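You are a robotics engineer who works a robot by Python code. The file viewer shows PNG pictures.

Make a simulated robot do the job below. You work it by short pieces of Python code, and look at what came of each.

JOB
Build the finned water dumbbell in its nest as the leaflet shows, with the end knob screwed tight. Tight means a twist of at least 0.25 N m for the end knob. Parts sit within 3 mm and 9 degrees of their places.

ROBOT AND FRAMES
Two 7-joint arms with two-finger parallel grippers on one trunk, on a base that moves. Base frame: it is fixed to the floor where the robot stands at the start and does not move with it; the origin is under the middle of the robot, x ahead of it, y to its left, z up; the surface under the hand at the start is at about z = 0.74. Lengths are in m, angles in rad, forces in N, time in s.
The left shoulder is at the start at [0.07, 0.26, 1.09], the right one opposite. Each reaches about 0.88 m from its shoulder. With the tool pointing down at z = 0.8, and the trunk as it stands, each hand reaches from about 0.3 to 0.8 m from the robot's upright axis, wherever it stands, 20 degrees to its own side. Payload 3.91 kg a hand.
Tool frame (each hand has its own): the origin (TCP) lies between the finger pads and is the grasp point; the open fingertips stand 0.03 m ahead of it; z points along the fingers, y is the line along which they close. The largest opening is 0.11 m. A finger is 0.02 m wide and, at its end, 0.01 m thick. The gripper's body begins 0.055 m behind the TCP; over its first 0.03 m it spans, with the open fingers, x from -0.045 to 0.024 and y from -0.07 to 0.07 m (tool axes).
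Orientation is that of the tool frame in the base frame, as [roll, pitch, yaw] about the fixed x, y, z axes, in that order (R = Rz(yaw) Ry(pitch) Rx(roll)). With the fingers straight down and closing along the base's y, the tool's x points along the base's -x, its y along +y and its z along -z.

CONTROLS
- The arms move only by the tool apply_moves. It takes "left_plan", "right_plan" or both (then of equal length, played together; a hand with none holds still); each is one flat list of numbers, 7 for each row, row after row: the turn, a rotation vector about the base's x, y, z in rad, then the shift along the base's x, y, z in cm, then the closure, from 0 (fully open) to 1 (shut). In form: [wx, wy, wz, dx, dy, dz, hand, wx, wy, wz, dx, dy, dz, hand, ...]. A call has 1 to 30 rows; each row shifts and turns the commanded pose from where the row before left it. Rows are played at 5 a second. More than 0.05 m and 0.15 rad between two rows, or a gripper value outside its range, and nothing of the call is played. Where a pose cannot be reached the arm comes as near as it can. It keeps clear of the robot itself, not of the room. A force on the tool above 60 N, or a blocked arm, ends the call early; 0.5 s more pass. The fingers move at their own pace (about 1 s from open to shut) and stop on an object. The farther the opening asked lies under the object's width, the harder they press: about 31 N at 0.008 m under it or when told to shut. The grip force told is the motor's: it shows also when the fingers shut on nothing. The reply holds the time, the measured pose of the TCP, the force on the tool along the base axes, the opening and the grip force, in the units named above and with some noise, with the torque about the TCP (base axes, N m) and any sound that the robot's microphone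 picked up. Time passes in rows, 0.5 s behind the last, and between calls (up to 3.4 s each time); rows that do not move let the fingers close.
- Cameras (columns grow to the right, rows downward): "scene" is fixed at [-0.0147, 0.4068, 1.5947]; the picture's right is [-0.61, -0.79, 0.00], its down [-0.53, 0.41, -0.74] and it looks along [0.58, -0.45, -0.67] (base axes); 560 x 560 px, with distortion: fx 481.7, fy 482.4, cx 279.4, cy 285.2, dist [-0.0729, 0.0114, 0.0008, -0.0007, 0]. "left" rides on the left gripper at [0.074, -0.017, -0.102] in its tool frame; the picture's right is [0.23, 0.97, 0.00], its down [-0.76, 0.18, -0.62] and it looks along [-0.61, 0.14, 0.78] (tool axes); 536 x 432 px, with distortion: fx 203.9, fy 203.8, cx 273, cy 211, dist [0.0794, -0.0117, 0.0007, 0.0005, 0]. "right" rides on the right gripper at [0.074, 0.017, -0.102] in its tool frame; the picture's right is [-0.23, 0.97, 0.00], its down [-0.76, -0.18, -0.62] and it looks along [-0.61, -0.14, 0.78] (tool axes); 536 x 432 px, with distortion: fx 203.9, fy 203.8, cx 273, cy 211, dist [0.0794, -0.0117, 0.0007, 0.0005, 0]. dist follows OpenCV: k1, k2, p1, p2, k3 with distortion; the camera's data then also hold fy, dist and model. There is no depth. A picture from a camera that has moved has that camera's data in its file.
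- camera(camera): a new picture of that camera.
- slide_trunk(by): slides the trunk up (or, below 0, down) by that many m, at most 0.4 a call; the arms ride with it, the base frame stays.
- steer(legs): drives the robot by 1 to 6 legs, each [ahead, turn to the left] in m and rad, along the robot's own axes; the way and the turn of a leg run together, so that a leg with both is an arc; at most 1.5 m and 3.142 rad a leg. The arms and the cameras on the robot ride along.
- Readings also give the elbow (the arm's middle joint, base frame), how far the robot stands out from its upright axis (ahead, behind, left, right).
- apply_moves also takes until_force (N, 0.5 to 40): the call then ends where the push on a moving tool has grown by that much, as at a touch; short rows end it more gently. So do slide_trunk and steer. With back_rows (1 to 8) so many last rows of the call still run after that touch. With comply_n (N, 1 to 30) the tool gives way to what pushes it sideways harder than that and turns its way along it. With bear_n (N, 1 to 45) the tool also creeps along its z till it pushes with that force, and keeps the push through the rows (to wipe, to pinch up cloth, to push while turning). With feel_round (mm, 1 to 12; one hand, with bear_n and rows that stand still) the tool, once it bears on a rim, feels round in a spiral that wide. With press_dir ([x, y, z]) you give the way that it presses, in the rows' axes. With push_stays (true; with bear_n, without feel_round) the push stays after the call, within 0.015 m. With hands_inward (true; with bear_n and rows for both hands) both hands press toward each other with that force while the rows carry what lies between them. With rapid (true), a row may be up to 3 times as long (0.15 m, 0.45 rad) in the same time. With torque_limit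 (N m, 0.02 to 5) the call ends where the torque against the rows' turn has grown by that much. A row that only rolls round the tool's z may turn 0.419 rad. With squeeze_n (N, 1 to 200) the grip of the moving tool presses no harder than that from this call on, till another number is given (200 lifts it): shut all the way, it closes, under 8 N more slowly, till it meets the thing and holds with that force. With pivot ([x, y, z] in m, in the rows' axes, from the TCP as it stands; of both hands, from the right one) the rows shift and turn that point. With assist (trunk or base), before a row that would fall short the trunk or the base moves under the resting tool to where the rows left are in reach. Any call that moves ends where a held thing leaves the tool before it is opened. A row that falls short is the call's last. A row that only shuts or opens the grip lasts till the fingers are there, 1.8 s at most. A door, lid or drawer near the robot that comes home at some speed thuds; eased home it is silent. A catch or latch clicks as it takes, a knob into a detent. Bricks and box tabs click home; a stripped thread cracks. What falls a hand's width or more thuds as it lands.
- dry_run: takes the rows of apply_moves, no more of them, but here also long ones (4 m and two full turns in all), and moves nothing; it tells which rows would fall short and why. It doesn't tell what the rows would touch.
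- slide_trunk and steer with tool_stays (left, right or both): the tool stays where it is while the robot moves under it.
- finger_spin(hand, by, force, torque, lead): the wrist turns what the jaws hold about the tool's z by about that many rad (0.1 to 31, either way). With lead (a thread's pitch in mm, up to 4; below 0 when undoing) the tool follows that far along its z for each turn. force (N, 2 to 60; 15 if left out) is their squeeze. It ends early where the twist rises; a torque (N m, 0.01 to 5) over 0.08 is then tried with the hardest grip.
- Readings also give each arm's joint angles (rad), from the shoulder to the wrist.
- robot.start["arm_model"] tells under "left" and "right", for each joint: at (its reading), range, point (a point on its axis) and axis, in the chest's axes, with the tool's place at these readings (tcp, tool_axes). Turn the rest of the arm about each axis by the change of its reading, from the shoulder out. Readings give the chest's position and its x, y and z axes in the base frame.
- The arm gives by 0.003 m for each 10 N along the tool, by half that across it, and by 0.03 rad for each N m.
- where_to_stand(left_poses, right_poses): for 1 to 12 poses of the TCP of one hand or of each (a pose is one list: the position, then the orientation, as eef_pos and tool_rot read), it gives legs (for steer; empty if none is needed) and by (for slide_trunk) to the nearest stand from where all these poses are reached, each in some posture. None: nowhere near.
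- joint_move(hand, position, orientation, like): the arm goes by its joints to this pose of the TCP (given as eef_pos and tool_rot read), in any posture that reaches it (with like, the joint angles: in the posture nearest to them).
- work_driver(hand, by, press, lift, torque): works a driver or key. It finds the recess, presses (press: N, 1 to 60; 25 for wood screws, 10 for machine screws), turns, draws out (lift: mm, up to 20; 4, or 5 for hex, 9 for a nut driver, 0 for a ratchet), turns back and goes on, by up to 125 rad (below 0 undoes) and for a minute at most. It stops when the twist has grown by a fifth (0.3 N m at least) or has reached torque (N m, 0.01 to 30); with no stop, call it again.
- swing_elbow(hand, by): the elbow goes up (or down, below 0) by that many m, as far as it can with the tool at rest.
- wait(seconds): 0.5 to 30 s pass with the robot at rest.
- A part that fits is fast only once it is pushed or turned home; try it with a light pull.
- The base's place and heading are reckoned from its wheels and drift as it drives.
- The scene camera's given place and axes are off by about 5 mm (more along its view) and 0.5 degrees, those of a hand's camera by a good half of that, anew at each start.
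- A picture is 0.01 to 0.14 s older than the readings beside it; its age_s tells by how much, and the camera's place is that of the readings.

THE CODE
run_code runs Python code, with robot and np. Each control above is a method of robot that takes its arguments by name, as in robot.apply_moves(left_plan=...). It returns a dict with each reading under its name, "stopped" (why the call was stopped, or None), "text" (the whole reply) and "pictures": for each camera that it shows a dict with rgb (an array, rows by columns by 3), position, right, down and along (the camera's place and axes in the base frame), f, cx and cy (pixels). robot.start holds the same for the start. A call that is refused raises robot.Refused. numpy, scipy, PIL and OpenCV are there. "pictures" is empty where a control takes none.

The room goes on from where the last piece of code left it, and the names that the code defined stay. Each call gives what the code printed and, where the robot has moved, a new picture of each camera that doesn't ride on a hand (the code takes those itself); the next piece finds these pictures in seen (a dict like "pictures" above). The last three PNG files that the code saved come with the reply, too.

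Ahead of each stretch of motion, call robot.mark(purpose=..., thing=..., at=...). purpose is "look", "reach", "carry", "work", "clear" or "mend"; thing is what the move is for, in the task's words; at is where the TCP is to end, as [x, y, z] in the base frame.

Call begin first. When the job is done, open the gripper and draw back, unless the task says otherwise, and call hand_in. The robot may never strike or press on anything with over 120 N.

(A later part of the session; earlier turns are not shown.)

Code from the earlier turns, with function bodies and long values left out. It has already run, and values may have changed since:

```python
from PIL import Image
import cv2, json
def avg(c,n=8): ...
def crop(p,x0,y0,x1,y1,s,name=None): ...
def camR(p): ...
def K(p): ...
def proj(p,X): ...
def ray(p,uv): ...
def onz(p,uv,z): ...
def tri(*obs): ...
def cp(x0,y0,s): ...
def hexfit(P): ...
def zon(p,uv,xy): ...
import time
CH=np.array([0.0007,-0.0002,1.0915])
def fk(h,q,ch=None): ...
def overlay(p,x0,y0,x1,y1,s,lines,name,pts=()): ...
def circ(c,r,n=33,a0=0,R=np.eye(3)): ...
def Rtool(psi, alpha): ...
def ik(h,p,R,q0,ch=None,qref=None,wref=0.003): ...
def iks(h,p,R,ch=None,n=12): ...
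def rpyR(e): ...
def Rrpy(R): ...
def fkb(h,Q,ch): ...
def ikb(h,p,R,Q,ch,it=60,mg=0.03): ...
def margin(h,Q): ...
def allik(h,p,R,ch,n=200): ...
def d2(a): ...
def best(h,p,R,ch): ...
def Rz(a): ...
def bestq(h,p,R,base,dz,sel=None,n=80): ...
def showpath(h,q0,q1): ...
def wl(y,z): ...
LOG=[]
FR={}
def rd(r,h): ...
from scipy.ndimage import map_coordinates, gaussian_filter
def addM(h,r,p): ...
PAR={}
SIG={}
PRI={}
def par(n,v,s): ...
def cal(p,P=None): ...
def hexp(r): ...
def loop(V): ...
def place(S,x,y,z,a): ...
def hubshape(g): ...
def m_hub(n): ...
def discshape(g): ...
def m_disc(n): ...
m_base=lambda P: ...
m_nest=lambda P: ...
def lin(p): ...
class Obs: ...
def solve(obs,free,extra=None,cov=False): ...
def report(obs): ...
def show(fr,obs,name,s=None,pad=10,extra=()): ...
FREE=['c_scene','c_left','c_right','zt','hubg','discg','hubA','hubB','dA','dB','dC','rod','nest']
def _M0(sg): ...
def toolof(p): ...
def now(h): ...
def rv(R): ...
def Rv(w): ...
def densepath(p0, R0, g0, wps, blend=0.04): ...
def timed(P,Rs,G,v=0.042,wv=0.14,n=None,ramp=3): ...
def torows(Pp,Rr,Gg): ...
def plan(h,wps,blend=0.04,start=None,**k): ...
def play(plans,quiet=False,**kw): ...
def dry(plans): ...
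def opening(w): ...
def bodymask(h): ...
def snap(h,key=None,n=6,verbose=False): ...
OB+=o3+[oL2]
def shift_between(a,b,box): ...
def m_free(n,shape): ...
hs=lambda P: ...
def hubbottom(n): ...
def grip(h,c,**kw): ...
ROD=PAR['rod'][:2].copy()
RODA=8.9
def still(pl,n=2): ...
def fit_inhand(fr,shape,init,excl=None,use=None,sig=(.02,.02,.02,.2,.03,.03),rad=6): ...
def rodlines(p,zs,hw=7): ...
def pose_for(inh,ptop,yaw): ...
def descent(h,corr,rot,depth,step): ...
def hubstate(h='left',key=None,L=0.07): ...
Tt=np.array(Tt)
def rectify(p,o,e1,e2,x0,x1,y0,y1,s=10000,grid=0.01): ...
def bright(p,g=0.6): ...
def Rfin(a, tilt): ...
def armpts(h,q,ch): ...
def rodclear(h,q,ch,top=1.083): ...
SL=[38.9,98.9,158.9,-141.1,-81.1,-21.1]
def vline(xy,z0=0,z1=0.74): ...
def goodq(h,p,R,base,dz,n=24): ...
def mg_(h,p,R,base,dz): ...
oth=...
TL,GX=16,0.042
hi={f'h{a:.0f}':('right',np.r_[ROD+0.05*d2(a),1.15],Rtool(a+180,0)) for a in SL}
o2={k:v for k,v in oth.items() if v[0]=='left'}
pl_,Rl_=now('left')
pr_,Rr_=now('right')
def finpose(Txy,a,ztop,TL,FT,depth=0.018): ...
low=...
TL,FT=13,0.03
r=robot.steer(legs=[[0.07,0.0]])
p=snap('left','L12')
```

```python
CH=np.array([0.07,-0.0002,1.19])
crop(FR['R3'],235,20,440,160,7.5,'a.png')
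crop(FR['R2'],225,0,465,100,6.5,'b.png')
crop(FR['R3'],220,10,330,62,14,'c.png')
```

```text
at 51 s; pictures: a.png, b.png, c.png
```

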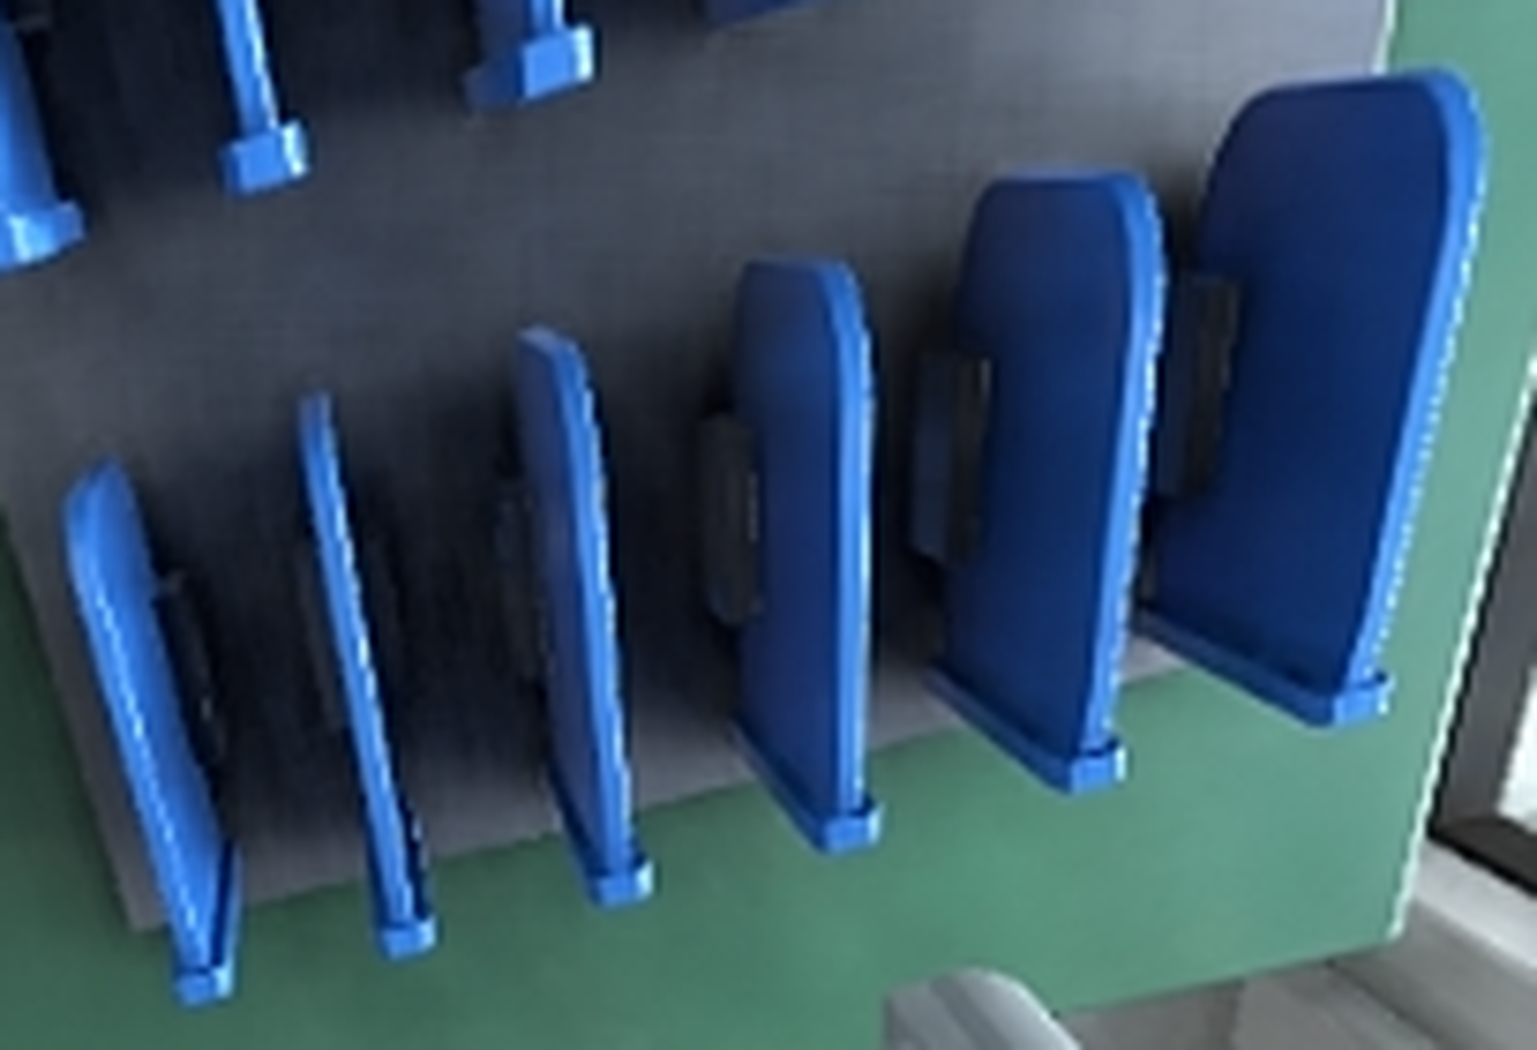

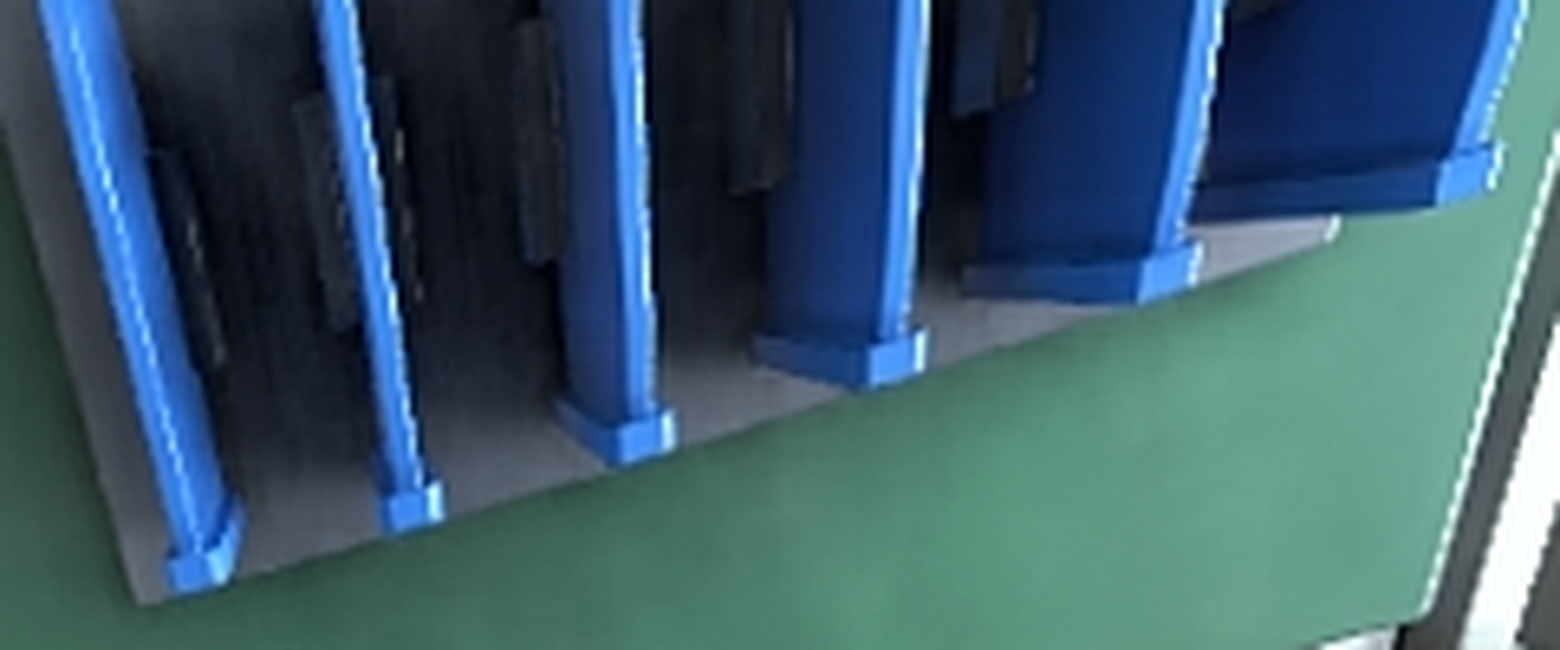

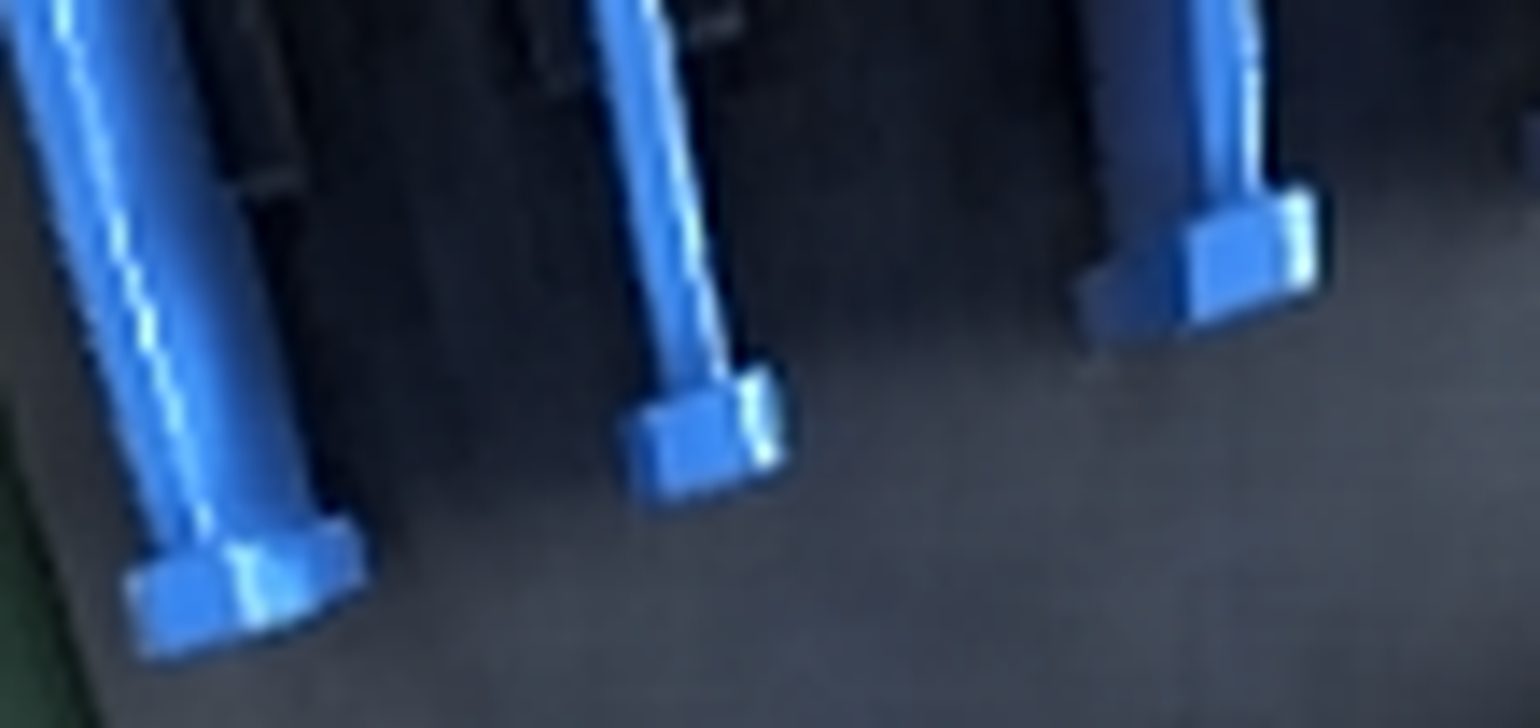

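```python
from scipy.spatial import ConvexHull
# fin frame: origin at the T bar's centre on top, x outward along the blade
par('fing',[0.0024,0.005,0.0695,0.002,0.0715,0.017,0.003,0.0125,0.0033,0.004],np.array([.001,.001,.002,.001,.003,.004,.0015,.003,.001,.002]))
def finverts(g):
    td,tw,H,b,L,Rc,c,cx,te,tc=g
    t=np.linspace(0,np.pi/2,6)
    ol=np.vstack([[td,-c],[cx,0],np.c_[L-Rc+Rc*np.sin(t),-Rc+Rc*np.cos(t)],np.c_[L-Rc+Rc*np.cos(t),-H+Rc-Rc*np.sin(t)],[cx,-H],[td,-H+c]])
    B=np.array([np.c_[ol[:,0],s*b*np.ones(len(ol)),ol[:,1]] for s in (1,-1)])
    ot=np.array([[-te,0],[te,0],[tw,-tc],[tw,-H+tc],[te,-H],[-te,-H],[-tw,-H+tc],[-tw,-tc]])
    T=np.array([np.c_[s*td*np.ones(8),ot] for s in (1,-1)])
    return B,T
def finshape(g):
    B,T=finverts(g)
    return np.concatenate([loop(B[0])[:-1],loop(B[1])[:-1],loop(T[0]),loop(T[1]),np.stack([T[0],T[1]],1)[[0,1,4,5]]])
def hullof(V): return ConvexHull(np.asarray(V).reshape(-1,3)).equations
def blocked(c,X,hulls,shrink=0.0001):
    out=np.zeros(len(X),bool); D=X-c
    for E in hulls:
        n,d=E[:,:3],E[:,3]+shrink; a=n@c+d; b=D@n.T
        with np.errstate(divide='ignore',invalid='ignore'): t=-a/b
        t0=np.where(b<0,t,-np.inf).max(1); t1=np.where(b>0,t,np.inf).min(1)
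        out|=(np.maximum(t0,0)<np.minimum(t1,1))
    return out
def xf(S,pos,R): return np.asarray(S)@R.T+pos
def finR(v): return Rz(v[3])@Rv([v[4],v[5],0])
def m_fin(n): return lambda P:xf(finshape(P['fing']),P[n][:3],finR(P[n]))
def finhulls(n): return [hullof(xf(V,PAR[n][:3],finR(PAR[n]))) for V in finverts(PAR['fing'])]
def box(x0,x1,y0,y1,z0,z1): return np.array([[x,y,z] for x in (x0,x1) for y in (y0,y1) for z in (z0,z1)])
def handhulls(p,w=None):
    h=p['cam']; pt,Rt=toolof(p); w=p['r'][h+'_width'] if w is None else w
    out=[]
    for s in (1,-1):
        out.append(hullof(xf(box(-.0125,.0125,s*(w/2-.0012),s*(w/2+.012),-.06,.0325),pt,Rt)))
        out.append(hullof(xf(box(-.0125,.0125,s*(w/2-.0012),s*(w/2+.018),-.06,.016),pt,Rt)))
    return out
def rodhull(): return [hullof(np.array([place(hexp(0.0068),*ROD,z,np.radians(RODA)) for z in (0.77,1.085)]))]
_cal0=cal
def cal(p,P=None):
    P=PAR if P is None else P
    if p.get('key') and 'f_'+p['key'] in P:
        d=P['f_'+p['key']]; p=dict(p); R=camR(p)@Rv(d[3:]).T; p['position']=p['position']+d[:3]; p['right'],p['down'],p['along']=R
    return _cal0(p,P)
def floatframe(k,s=(0.0012,0.002)):
    FR[k]['key']=k; par('f_'+k,np.zeros(6),np.array([s[0]]*3+[s[1]]*3)); return 'f_'+k
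class Obs3(Obs):
    def __init__(s,fr,model,hulls=None,**k):
        super().__init__(fr,model,**k); s.hulls=hulls
        if s.excl is None and FR[fr]['cam']!='scene': s.excl=bodymask(FR[fr]['cam'])
    def assoc(s,rad=2.0,shift=None):
        super().assoc(rad,shift)
        if s.hulls is None or not len(s.I): return
        S=s.model(PAR); X=S[s.I,0]+(S[s.I,1]-S[s.I,0])*s.T[:,None]; p=cal(FR[s.fr]); H=s.hulls()
        ok=~blocked(p['position'],X,H)
        # drop samples that have another visible edge close by
        t=np.linspace(0,1,40); Y=(S[:,None,0]+(S[:,None,1]-S[:,None,0])*t[None,:,None]).reshape(-1,3); J=np.repeat(np.arange(len(S)),40)
        v=~blocked(p['position'],Y,H); UY=proj(p,Y[v]); J=J[v]; U=proj(p,X)
        D=UY[None]-U[:,None]; dn=np.abs((D*s.N[:,None]).sum(-1)); dt=np.abs(D[...,0]*s.N[:,None,1]-D[...,1]*s.N[:,None,0])
        ok&=~((dt<1.0)&(dn>0.45)&(dn<1.8)&(J[None]!=s.I[:,None])).any(1)
        s.I,s.T,s.N,s.M,s.g=s.I[ok],s.T[ok],s.N[ok],s.M[ok],s.g[ok]
def showpts(fr,obs,name,pad=10,s=None,g=1.0):
    p=cal(FR[fr]); obs=[o for o in obs if o.fr==fr and len(o.I)]
    U=np.concatenate([proj(p,(lambda S:S[o.I,0]+(S[o.I,1]-S[o.I,0])*o.T[:,None])(o.model(PAR))) for o in obs]); H,W=p['rgb'].shape[:2]
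    x0,y0=np.maximum(0,U.min(0)-pad).astype(int); x1,y1=np.minimum([W,H],U.max(0)+pad).astype(int)
    s=s or max(1,int(1400/max(x1-x0,y1-y0))); im=np.array(crop(bright(p,g),x0,y0,x1,y1,s))
    for u in (U-[x0,y0]+0.5)*s: cv2.circle(im,tuple(np.round(u).astype(int).tolist()),1,(255,0,0),-1)
    Image.fromarray(im).save(name)
FR['R0']['r']=robot.start; FR['L0']['r']=robot.start
for i in range(12):
    row,k=divmod(i,6); xy=np.array([0.5068,-0.4527])+row*0.1*d2(9.1)+k*0.0367*d2(-80.9)
    par(f'fin{i}',[*xy,0.8105,np.radians(9.1),0,0],np.array([.01,.01,.004,.03,.02,.005]))
INRACK=list(range(12))
def cliphulls(): return [hullof(xf(box(0.018,0.053,-0.0065,0.0065,-0.075,-0.049),PAR[f'fin{i}'][:3],Rz(PAR[f'fin{i}'][3]))) for i in range(12)]
def rackhulls(fr,ids=None):
    ids=list(INRACK) if ids is None else ids
    return lambda:sum([finhulls(f'fin{i}') for i in ids],[])+cliphulls()+rodhull()+(handhulls(FR[fr]) if FR[fr]['cam']!='scene' else [])
for k in ('R1','R2','R3','L10'):
    ex=[(np.linspace(a,b,3),(255,0,0)) for i in range(12) for a,b in m_fin(f'fin{i}')(PAR)]
    if k=='R3': overlay(cal(FR[k]),205,0,445,165,6,ex,'a.png')
    if k=='R1': overlay(cal(FR[k]),195,120,335,255,9,ex,'b.png')
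    if k=='L10': overlay(cal(bright(FR[k])),335,0,520,165,6,ex,'c.png')
```

```text
at 51 s; pictures: b.png, a.png, c.png
```

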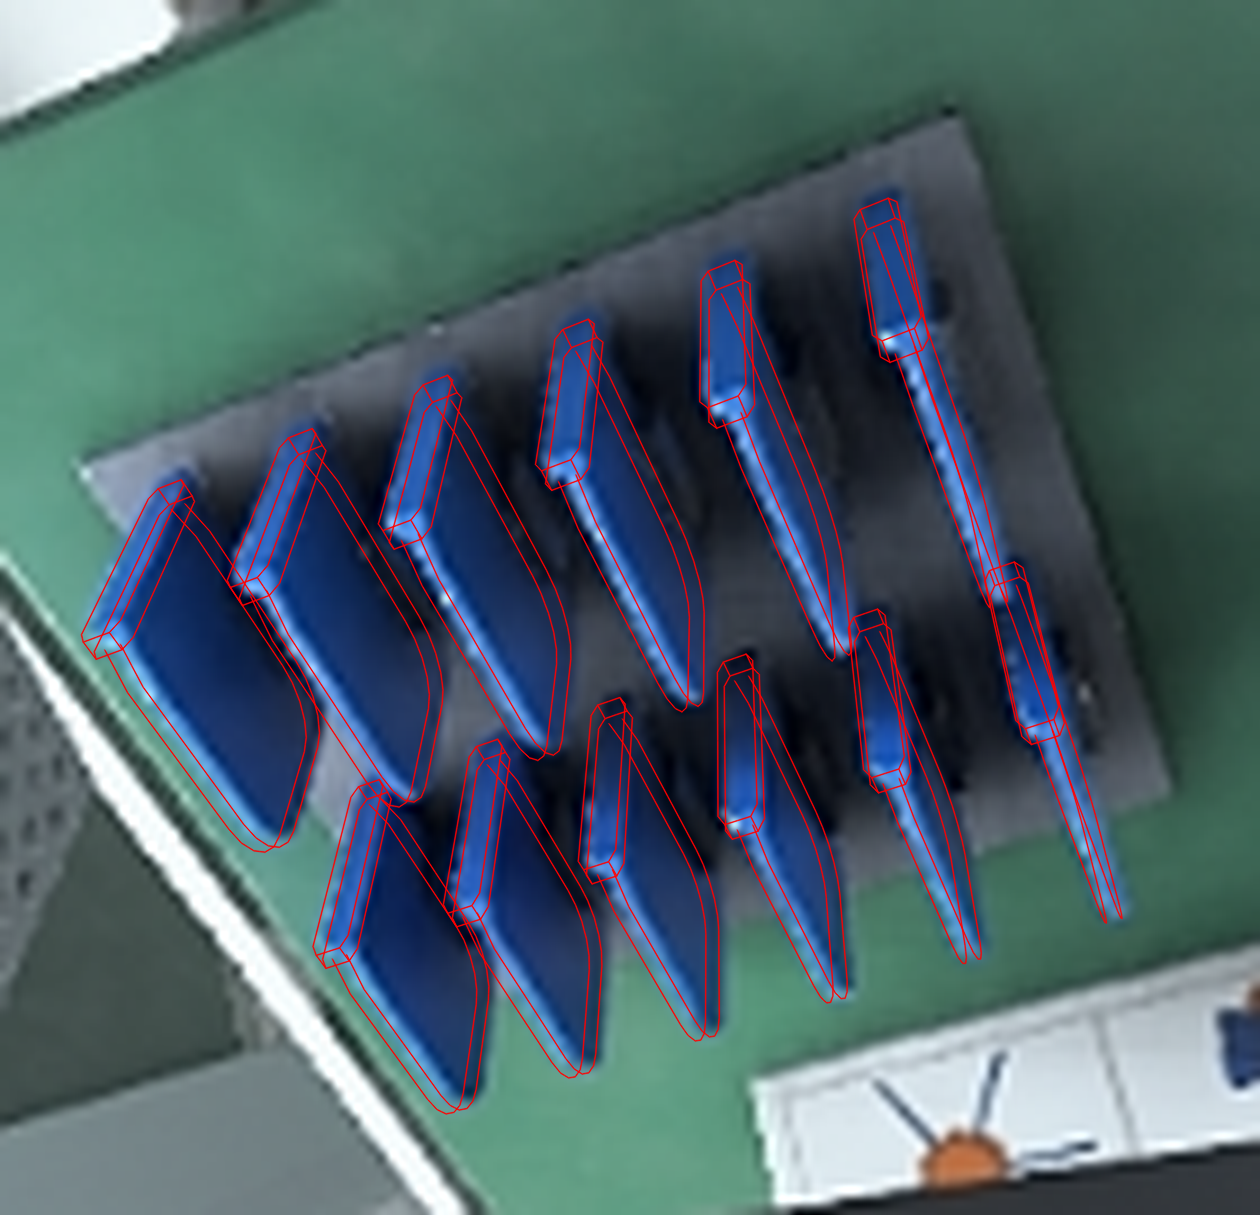

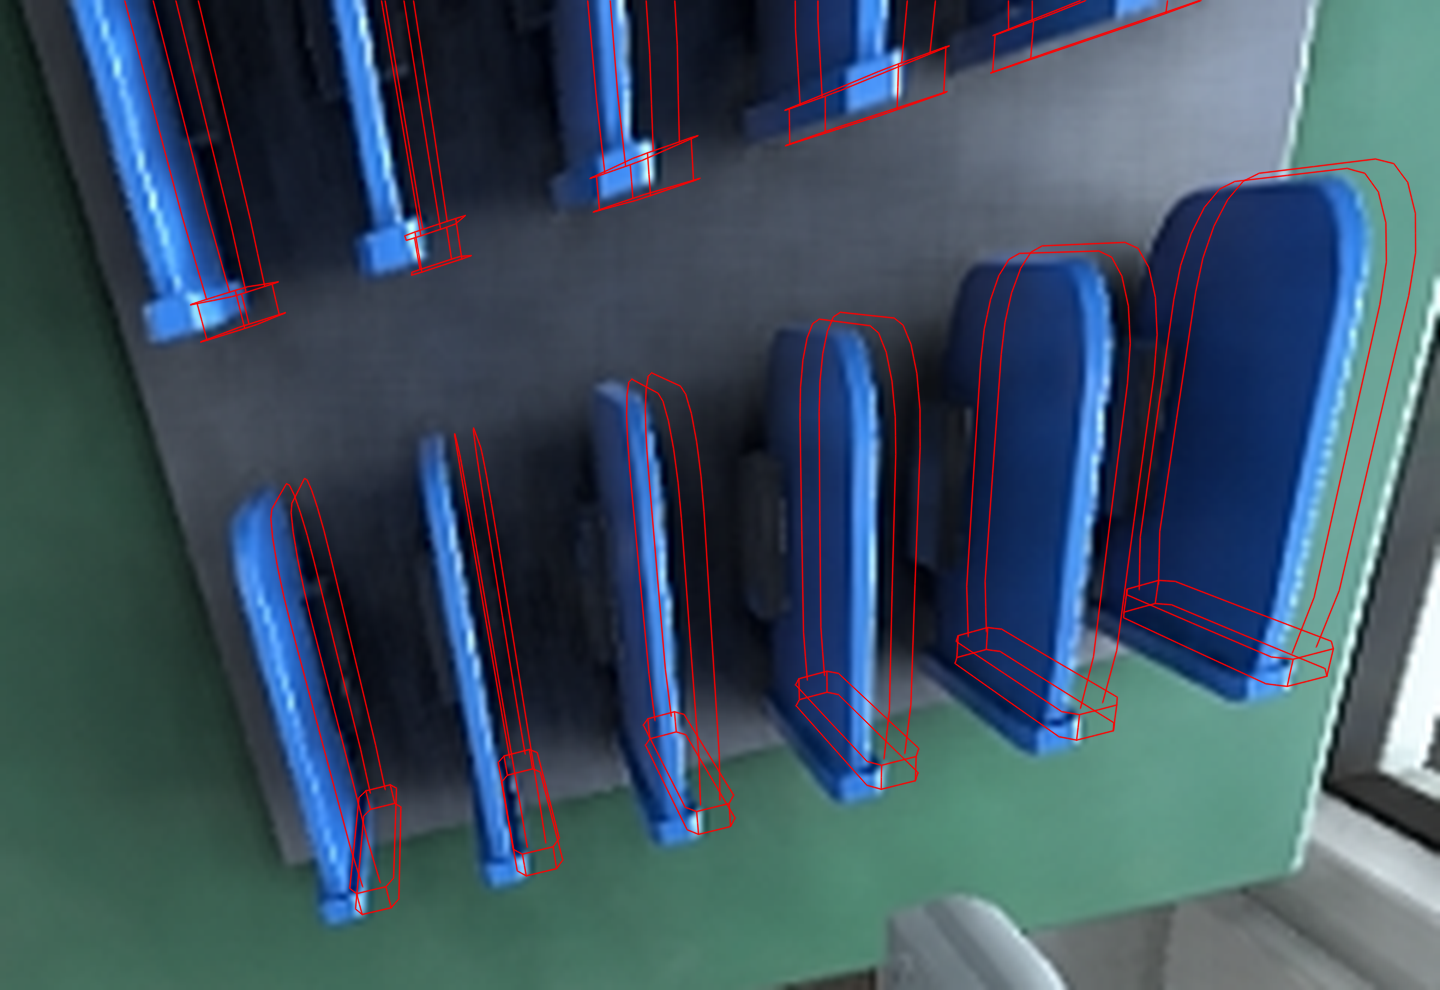

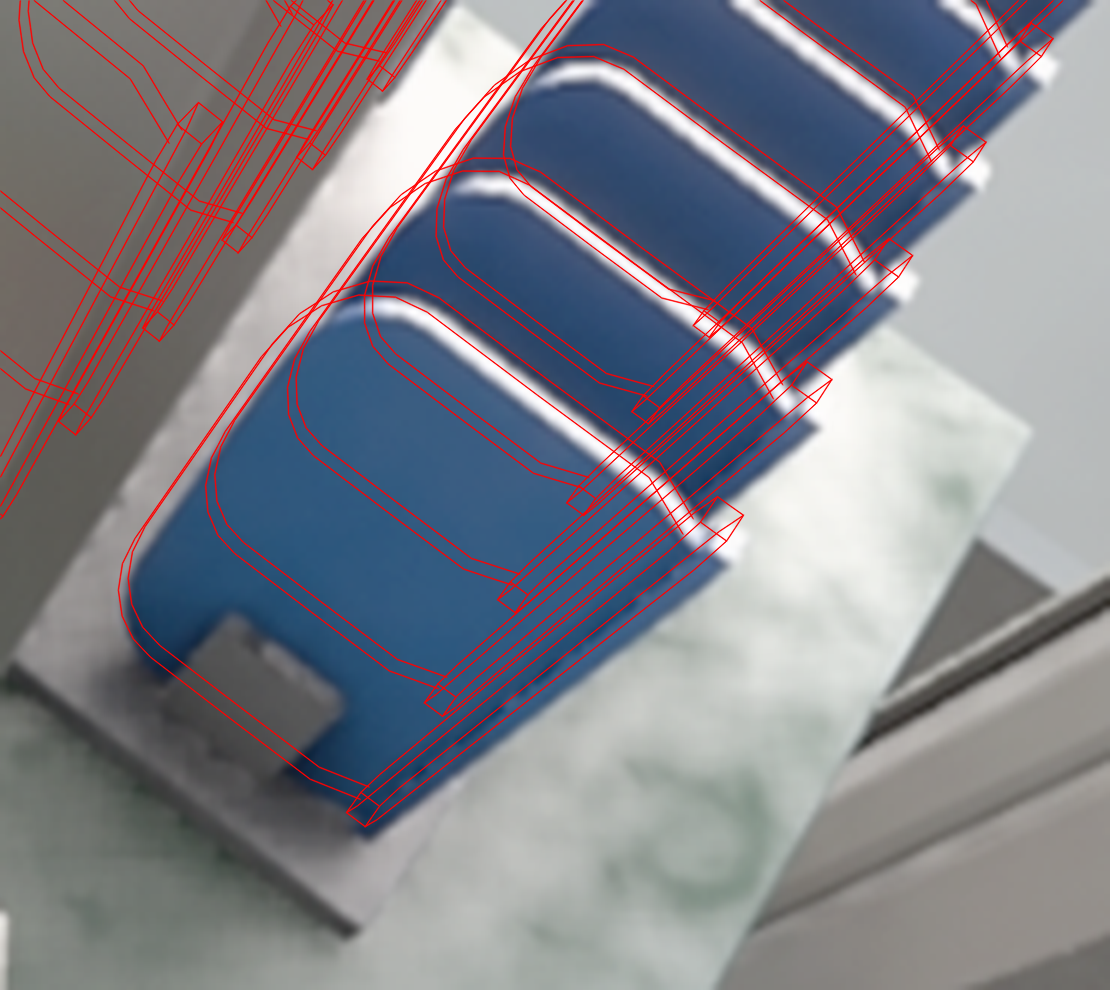

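```python
def coarse3(s,rad=8,step=0.5):
    p=cal(FR[s.fr]); S=s.model(PAR); im=lin(FR[s.fr]); S=S if s.use is None else S[list(s.use)]
    t=np.linspace(.1,.9,8); X=(S[:,None,0]+(S[:,None,1]-S[:,None,0])*t[None,:,None]).reshape(-1,3); U=proj(p,X)
    D=np.repeat(proj(p,S[:,1])-proj(p,S[:,0]),8,0); L=np.linalg.norm(D,axis=1)+1e-9; N=np.c_[-D[:,1],D[:,0]]/L[:,None]
    ok=(U[:,0]>2)&(U[:,0]<im.shape[1]-3)&(U[:,1]>2)&(U[:,1]<im.shape[0]-3)&(L>1.5)
    if s.excl is not None: ok&=~s.excl(U)
    if s.hulls is not None: ok&=~blocked(p['position'],X,s.hulls())
    U,N,L=U[ok],N[ok],L[ok]; bs=-1; sh=np.zeros(2)
    for dx in np.arange(-rad,rad+.1,step):
        for dy in np.arange(-rad,rad+.1,step):
            a=U+[dx,dy]+0.7*N; b=U+[dx,dy]-0.7*N
            v=np.stack([map_coordinates(im[...,c],a.T[::-1],order=1)-map_coordinates(im[...,c],b.T[::-1],order=1) for c in range(3)],-1)
            sc_=(np.sqrt(np.linalg.norm(v,axis=1))*np.minimum(L,15)).sum()
            if sc_>bs: bs=sc_; sh=np.array([dx,dy])
    s.assoc(1.5,sh); return sh
Obs3.coarse=coarse3
par('hub1',[0.5432,-0.2504,0.8452,np.radians(8.9),0,0],np.array([.01,.01,.005,.05,.003,.003]))
def hubhull(n): return [hullof(np.array([place(hexp(0.029),*PAR[n][:2],PAR[n][2]-dz,PAR[n][3]) for dz in (0.0003,0.07)]))]
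def hubtop_hulls(fr,extra=lambda:[]): return lambda:rodhull()+(handhulls(FR[fr]) if FR[fr]['cam']!='scene' else [])+extra()
m_hub1=m_free('hub1',hs)
par('fingr',[0.01,0.03,0.0],np.array([.001,.001,.001]))
def m_fingers(fr):
    p=FR[fr]; pt,Rt=toolof(p); w=p['r'][p['cam']+'_width']
    def f(P):
        a,zt,o=P['fingr']; S=[]
        for s in (1,-1):
            y=s*(w/2+o); S+=[[[a,y,-0.02],[a,y,zt]],[[a,y,zt],[-a,y,zt]],[[-a,y,zt],[-a,y,0]]]
        return xf(np.array(S),pt,Rt)
    return f
for k in ('R0','L1'): overlay(cal(FR[k]),150,120,400,270,6,[(np.linspace(a,b,3),(255,0,0)) for a,b in m_fingers(k)(PAR)],k+'.png')
overlay(cal(FR['R3']),0,50,200,200,7,[(np.linspace(a,b,3),(255,0,0)) for m in (m_hub1,m_nest,m_disc('dB')) for a,b in m(PAR)],'a.png')
```

```text
Traceback (most recent call last):
  File "code45", line 31, in <module>
    for k in ('R0','L1'): overlay(cal(FR[k]),150,120,400,270,6,[(np.linspace(a,b,3),(255,0,0)) for a,b in m_fingers(k)(PAR)],k+'.png')
                                                                                                          ~~~~~~~~~^^^
  File "code45", line 24, in m_fingers
    p=FR[fr]; pt,Rt=toolof(p); w=p['r'][p['cam']+'_width']
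                                 ~^^^^^
KeyError: 'r'
at 51 s; pictures: R0.png
```

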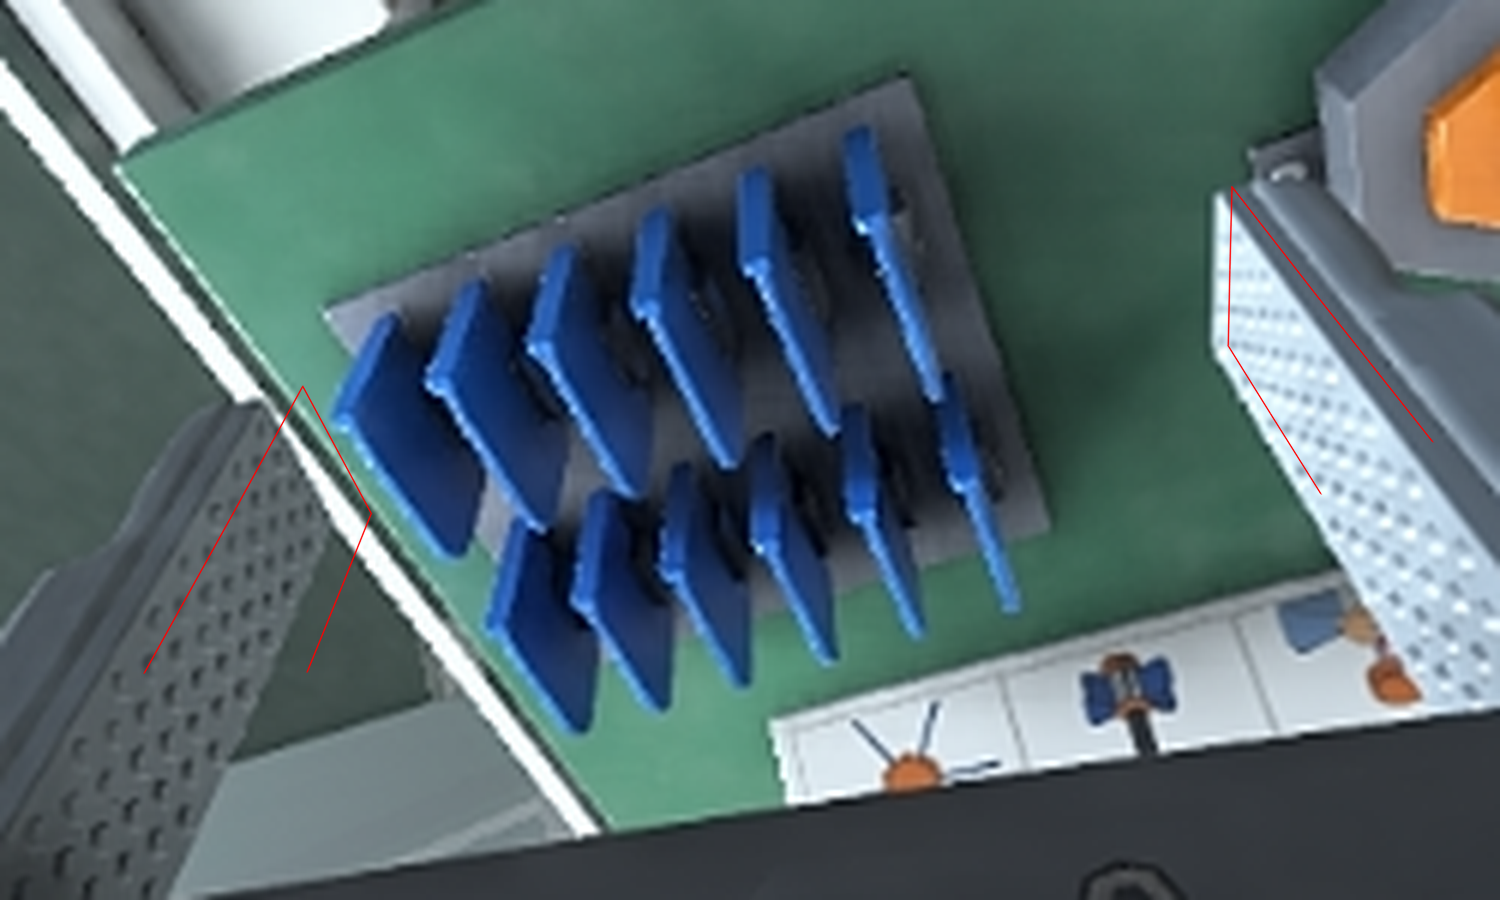

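```python
FR['L1']['r']=LOG[0]; FR['L2']['r']=LOG[1]
FR['R0h']={k:v for k,v in FR['R0'].items() if k!='key'}; FR['L1h']={k:v for k,v in FR['L1'].items() if k!='key'}; FR['R3h']={k:v for k,v in FR['R3'].items() if k!='key'}
FR['L11h']={k:v for k,v in FR['L11'].items() if k!='key'}
fpR=cp(150,120,6)((1215,197),(1213,355),(270,402),(333,522))
def tipres(P):
    S=m_fingers('R0h')(P); X=S[[1,1,4,4],[0,1,0,1]]
    return ((proj(cal(FR['R0h'],P),X)-fpR)/0.5).ravel()
solve([],['c_right'],extra=tipres); print(PAR['c_right'],tipres(PAR)*0.5)
OF=[Obs3(k,m_fingers(k),dil=False,w=0.7) for k in ('R0h','R3h','L1h','L11h')]
for o in OF: print(o.fr,o.coarse(4),len(o.I))
def m_fins(ids): return lambda P:(lambda S:np.concatenate([xf(S,P[f'fin{i}'][:3],finR(P[f'fin{i}'])) for i in ids]))(finshape(P['fing']))
OR=[]
for k,ids in (('R1',range(12)),('R2',range(6)),('R3',range(10)),('L10',range(5)),('L9',range(6))):
    ids=list(ids); o=Obs3(k,m_fins(ids),rackhulls(k),dil=False,w=2.5 if k[0]=='R' else 1.5,thr=10); print(k,o.coarse(6),len(o.I)); OR.append(o)
OH=[]
for k in ('R1','R3','L12','S5','L10'):
    o=Obs3(k,m_hub1,hubtop_hulls(k),thr=10); print(k,o.coarse(8 if k=='L10' else 6),len(o.I)); OH.append(o)
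for k in ('R3','L12','L11'):
    o=Obs3(k,m_nest,hubtop_hulls(k,lambda:hubhull('hub1')+[hullof(np.array([place(hexp(0.029),*ROD,z,np.radians(RODA)) for z in (0.76,0.78)]))])); print(k,o.coarse(6),len(o.I)); OH.append(o)
for k,m in (('R3',m_disc('dB')),('L12',m_disc('dA')),('L11',m_disc('dA')),('L12',m_hub('hubB'))):
    o=Obs3(k,m,hubtop_hulls(k)); print(k,o.coarse(6),len(o.I)); OH.append(o)
o=Obs3('L4',m_hub('hubA2')); o.coarse(6); OH.append(o)
FF=[floatframe(k) for k in ('L0','L1','L2','L3','L4','L9','L10','L11','L12','R2','R3')]
FR['R0']['key']='R0'; FR['R1']['key']='R0'; par('f_R0',np.zeros(6),np.array([.0012]*3+[.002]*3)); FF.append('f_R0')
ALL=OB+OF+OR+OH
t0=time.time()
solve(ALL,['c_scene','c_left','c_right','hub1','fingr']+FF); report(ALL); print(time.time()-t0)
```

```text
[ 0.001  -0.0027  0.0042  0.0001  0.0011 -0.0001] [-0.0578 -0.2376 -0.1924  0.3239 -0.6161 -0.7985  0.984   0.7433]
R0h [ 0. -1.] 145
R3h [-0.5 -1.5] 144
L1h [0.5 0.5] 138
L11h [1. 1.] 138
R1 [ 2.5 -2. ] 564
R2 [-4.5  0.5] 573
R3 [-4.5  1.5] 983
L10 [1.  3.5] 536
L9 [0.  2.5] 456
R1 [ 1. -1.] 126
R3 [1.  0.5] 268
L12 [1.5 0. ] 178
S5 [0. 0.] 37
L10 [3. 2.] 568
R3 [ 0.  -0.5] 94
L12 [0.5 0. ] 112
L11 [1. 1.] 109
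R3 [ 3. -1.] 97
L12 [ 0.5 -1. ] 117
L11 [1.5 0. ] 179
L12 [ 1.5 -0.5] 215
S0 n96 0.17 | S0 n74 0.17 | S0 n76 0.12 | S0 n84 0.14 | S0 n92 0.15 | S0 n59 0.25 | S0 n108 0.16 | L0 n170 0.12 | L0 n102 0.10 | R0 n98 0.30 | R0 n123 0.36 | R0 n63 0.14 | L1 n277 0.13 | L1 n201 0.15 | L1 n127 0.12 | L1 n150 0.13 | L3 n362 0.18 | L3 n291 0.17 | L2 n538 0.18 | R0h n145 0.50 | R3h n144 0.63 | L1h n138 0.36 | L11h n138 0.45 | R1 n564 0.62 | R2 n573 0.45 | R3 n983 0.85 | L10 n536 0.41 | L9 n456 0.18 | R1 n126 0.25 | R3 n268 0.51 | L12 n178 0.13 | S5 n37 0.21 | L10 n568 0.27 | R3 n94 0.51 | L12 n112 0.15 | L11 n109 0.25 | R3 n97 0.47 | L12 n117 0.16 | L11 n179 0.13 | L12 n215 0.23 | L4 n783 0.21
144.4183623790741
at 51 s; pictures: none, as the robot has not moved
```

```python
class Track(dict):
    def __init__(s,*a): super().__init__(*a); s.used=set()
    def __getitem__(s,k): s.used.add(k); return super().__getitem__(k)
def solve(obs,free,extra=None,cov=False,it=6,sig=0.3):
    idx={}; n=0
    for k in free: idx[k]=np.arange(n,n+len(PAR[k])); n+=len(PAR[k])
    sg=np.concatenate([SIG[k] for k in free]); pr=np.concatenate([PRI[k] for k in free])
    fs=[(o.res,o.w*min(1,np.sqrt(25/max(1,len(o.I)))),True) for o in obs if len(o.I)]+([(extra,1,False)] if extra else [])
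    for _ in range(it):
        x=np.concatenate([PAR[k] for k in free]); H=np.eye(n); g=(x-pr)/sg
        for f,w,rob in fs:
            T=Track(PAR); r=f(T); ks=[k for k in free if k in T.used]
            if not ks: continue
            J=[]
            for k in ks:
                for j in range(len(PAR[k])):
                    P=dict(PAR); v=PAR[k].copy(); h=1e-6; v[j]+=h; P[k]=v; J.append((f(P)-r)/h*SIG[k][j])
            J=np.array(J).T; ii=np.concatenate([idx[k] for k in ks])
            W=(w/sig)**2/(1+(r/sig)**2) if rob else np.ones(len(r))
            H[np.ix_(ii,ii)]+=J.T@(J*W[:,None]); g[ii]+=J.T@(W*r)
        d=-np.linalg.solve(H,g); x=x+d*sg
        for k in free: PAR[k]=x[idx[k]].copy()
        if np.abs(d).max()<2e-3: break
    if cov:
        sd=np.sqrt(np.diag(np.linalg.inv(H)))*sg
        for k in (free if cov is True else cov): print(k,PAR[k],'+-',sd[idx[k]])
OR=[]
for k,ids in (('R1',range(12)),('R2',range(6)),('R3',range(10)),('L10',range(5)),('L9',range(6)),('S5',range(12))):
    for i in ids:
        o=Obs3(k,m_fin(f'fin{i}'),rackhulls(k),dil=False,w=1 if k[0]=='R' else 0.6,thr=10); o.assoc(1.5); OR.append(o)
ALL=OB+OF+OR+OH
FINS=[f'fin{i}' for i in range(12)]
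FALL=FREE+['hub1','fingr','fing']+FF+FINS
t0=time.time()
for rad in (1.5,1.2,1.0):
    solve(ALL,FALL,it=4)
    for o in ALL: o.assoc(rad)
solve(ALL,FALL,cov=True); report(OF+OH); print(time.time()-t0)
showpts('R3',OR+OH,'a.png'); showpts('R2',OR,'b.png'); showpts('L10',OR,'c.png',g=0.6)
```

```text
c_scene [-0.0017 -0.0007  0.008   0.0013  0.0052  0.0078] +- [0.0018 0.0021 0.0015 0.0018 0.0015 0.001 ]
c_left [ 0.0006  0.0034  0.0029 -0.0038  0.001   0.0024] +- [0.0002 0.0004 0.0007 0.0012 0.0011 0.0011]
c_right [ 0.0024 -0.0026  0.0037 -0.0043 -0.0064 -0.0006] +- [0.0002 0.0004 0.0006 0.0016 0.0014 0.0012]
zt [0.7389] +- [0.0013]
hubg [0.0291 0.0063 0.0025 0.0056 0.0156 0.0215 0.0695] +- [0.0002 0.0002 0.0002 0.0002 0.0002 0.0002 0.0012]
discg [0.0288 0.0065 0.0094] +- [0.0002 0.0002 0.0012]
hubA [0.7961 0.1738 0.4073] +- [0.0008 0.0006 0.0056]
hubB [0.8191 0.0048 0.2946] +- [0.0007 0.0006 0.003 ]
dA [ 0.606  -0.0261  0.4669] +- [0.0005 0.0005 0.0053]
dB [ 0.4582 -0.062   0.1104] +- [0.0005 0.0005 0.0088]
dC [0.4694 0.072  0.5166] +- [0.0005 0.0005 0.0087]
rod [ 0.5439 -0.2503  0.1583  0.7762] +- [0.0005 0.0005 0.0117 0.0007]
nest [ 0.5433 -0.2502  0.1575  0.7685  0.0492] +- [0.0005 0.0005 0.0033 0.0007 0.0004]
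hubA2 [0.7051 0.1694 0.341 ] +- [0.0007 0.0006 0.0029]
hub1 [ 0.5428 -0.2508  0.8465  0.1632 -0.0004 -0.    ] +- [0.0005 0.0005 0.0006 0.0024 0.0023 0.0022]
fingr [0.0098 0.0296 0.0004] +- [0.0001 0.0006 0.0002]
fing [0.0023 0.0051 0.0702 0.0019 0.0711 0.016  0.0019 0.0122 0.0037 0.0039] +- [0.     0.0001 0.0006 0.     0.0002 0.0004 0.0002 0.0007 0.0001 0.0016]
f_L0 [-0.0001  0.0003  0.0002  0.0007  0.0001  0.0011] +- [0.0009 0.0009 0.001  0.0016 0.0016 0.0015]
f_L1 [-0.0001 -0.0003 -0.0004  0.0009 -0.0008 -0.0008] +- [0.0007 0.0007 0.0006 0.0015 0.0013 0.0012]
f_L2 [ 0.0006 -0.0007 -0.0006  0.0001 -0.0001 -0.0001] +- [0.0007 0.0007 0.0007 0.0017 0.0017 0.0018]
f_L3 [ 0.0006 -0.0013 -0.0008 -0.0006  0.0005 -0.0006] +- [0.0007 0.0007 0.0007 0.0016 0.0017 0.0017]
f_L4 [-0.0006  0.0011  0.     -0.      0.0003  0.0002] +- [0.0006 0.0006 0.0005 0.0019 0.0019 0.0019]
f_L9 [-0.0001  0.      0.     -0.0002  0.0001  0.0002] +- [0.0007 0.0007 0.0008 0.0015 0.0017 0.0014]
f_L10 [ 0.0004 -0.0004  0.0002  0.0009 -0.0006  0.0006] +- [0.0005 0.0005 0.0005 0.0013 0.0016 0.0011]
f_L11 [ 0.0004  0.0006  0.0001 -0.0003  0.0002  0.0007] +- [0.0006 0.0005 0.0006 0.0015 0.0016 0.0012]
f_L12 [-0.0009  0.0007 -0.0001  0.0002 -0.0003  0.0006] +- [0.0006 0.0006 0.0005 0.0014 0.0014 0.0011]
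f_R2 [-0.0002 -0.0004 -0.0001  0.0001  0.0008 -0.0005] +- [0.0007 0.0007 0.0006 0.0015 0.0016 0.0013]
f_R3 [ 0.0006 -0.0008 -0.0008  0.0002  0.0009  0.0011] +- [0.0007 0.0006 0.0005 0.0014 0.0015 0.0012]
f_R0 [-0.0006  0.0005  0.0014 -0.0008  0.0013 -0.0005] +- [0.0008 0.0007 0.0006 0.0015 0.0016 0.0012]
fin0 [ 0.5056 -0.4495  0.8117  0.1549  0.0093 -0.0006] +- [0.0006 0.0006 0.0007 0.0026 0.0025 0.0033]
fin1 [ 0.5111 -0.4852  0.8117  0.1577  0.0019  0.0003] +- [0.0006 0.0006 0.0007 0.0028 0.0033 0.0033]
fin2 [ 0.5167 -0.521   0.8116  0.1574  0.0012 -0.0005] +- [0.0006 0.0007 0.0007 0.0027 0.0029 0.0031]
fin3 [ 0.5224 -0.5566  0.8116  0.1574 -0.0017 -0.0002] +- [0.0006 0.0007 0.0007 0.0028 0.0035 0.003 ]
fin4 [ 0.528  -0.5924  0.8115  0.1569 -0.0009 -0.    ] +- [0.0006 0.0008 0.0008 0.0029 0.0042 0.0027]
fin5 [ 0.5337 -0.6282  0.8113  0.1558  0.0039 -0.0002] +- [0.0007 0.0009 0.0008 0.0032 0.0047 0.0028]
fin6 [ 0.6046 -0.4338  0.8125  0.147   0.0083 -0.0003] +- [0.0006 0.0006 0.0012 0.0064 0.0034 0.0039]
fin7 [ 0.6102 -0.4697  0.8116  0.1597  0.0054 -0.0001] +- [0.0006 0.0006 0.0012 0.0053 0.0029 0.0048]
fin8 [ 0.6159 -0.5052  0.8119  0.1533  0.      0.    ] +- [0.0006 0.0007 0.0012 0.0049 0.0031 0.0036]
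fin9 [ 0.6216 -0.541   0.8115  0.1478  0.0096  0.0021] +- [0.0006 0.0008 0.0013 0.0049 0.0089 0.0025]
fin10 [ 0.6271 -0.5766  0.8114  0.1555 -0.003   0.0003] +- [0.0016 0.0011 0.0022 0.0064 0.0117 0.0049]
fin11 [ 0.6332 -0.6119  0.8111  0.1516 -0.0109  0.0006] +- [0.0021 0.0015 0.0023 0.0076 0.0115 0.0049]
R0h n147 0.31 | R3h n129 0.18 | L1h n142 0.30 | L11h n140 0.31 | R1 n146 0.23 | R3 n286 0.40 | L12 n179 0.13 | S5 n43 0.17 | L10 n582 0.22 | R3 n95 0.27 | L12 n112 0.14 | L11 n109 0.14 | R3 n99 0.22 | L12 n117 0.12 | L11 n179 0.11 | L12 n213 0.17 | L4 n784 0.18
90.75148844718933
at 51 s; pictures: a.png, b.png, c.png
```

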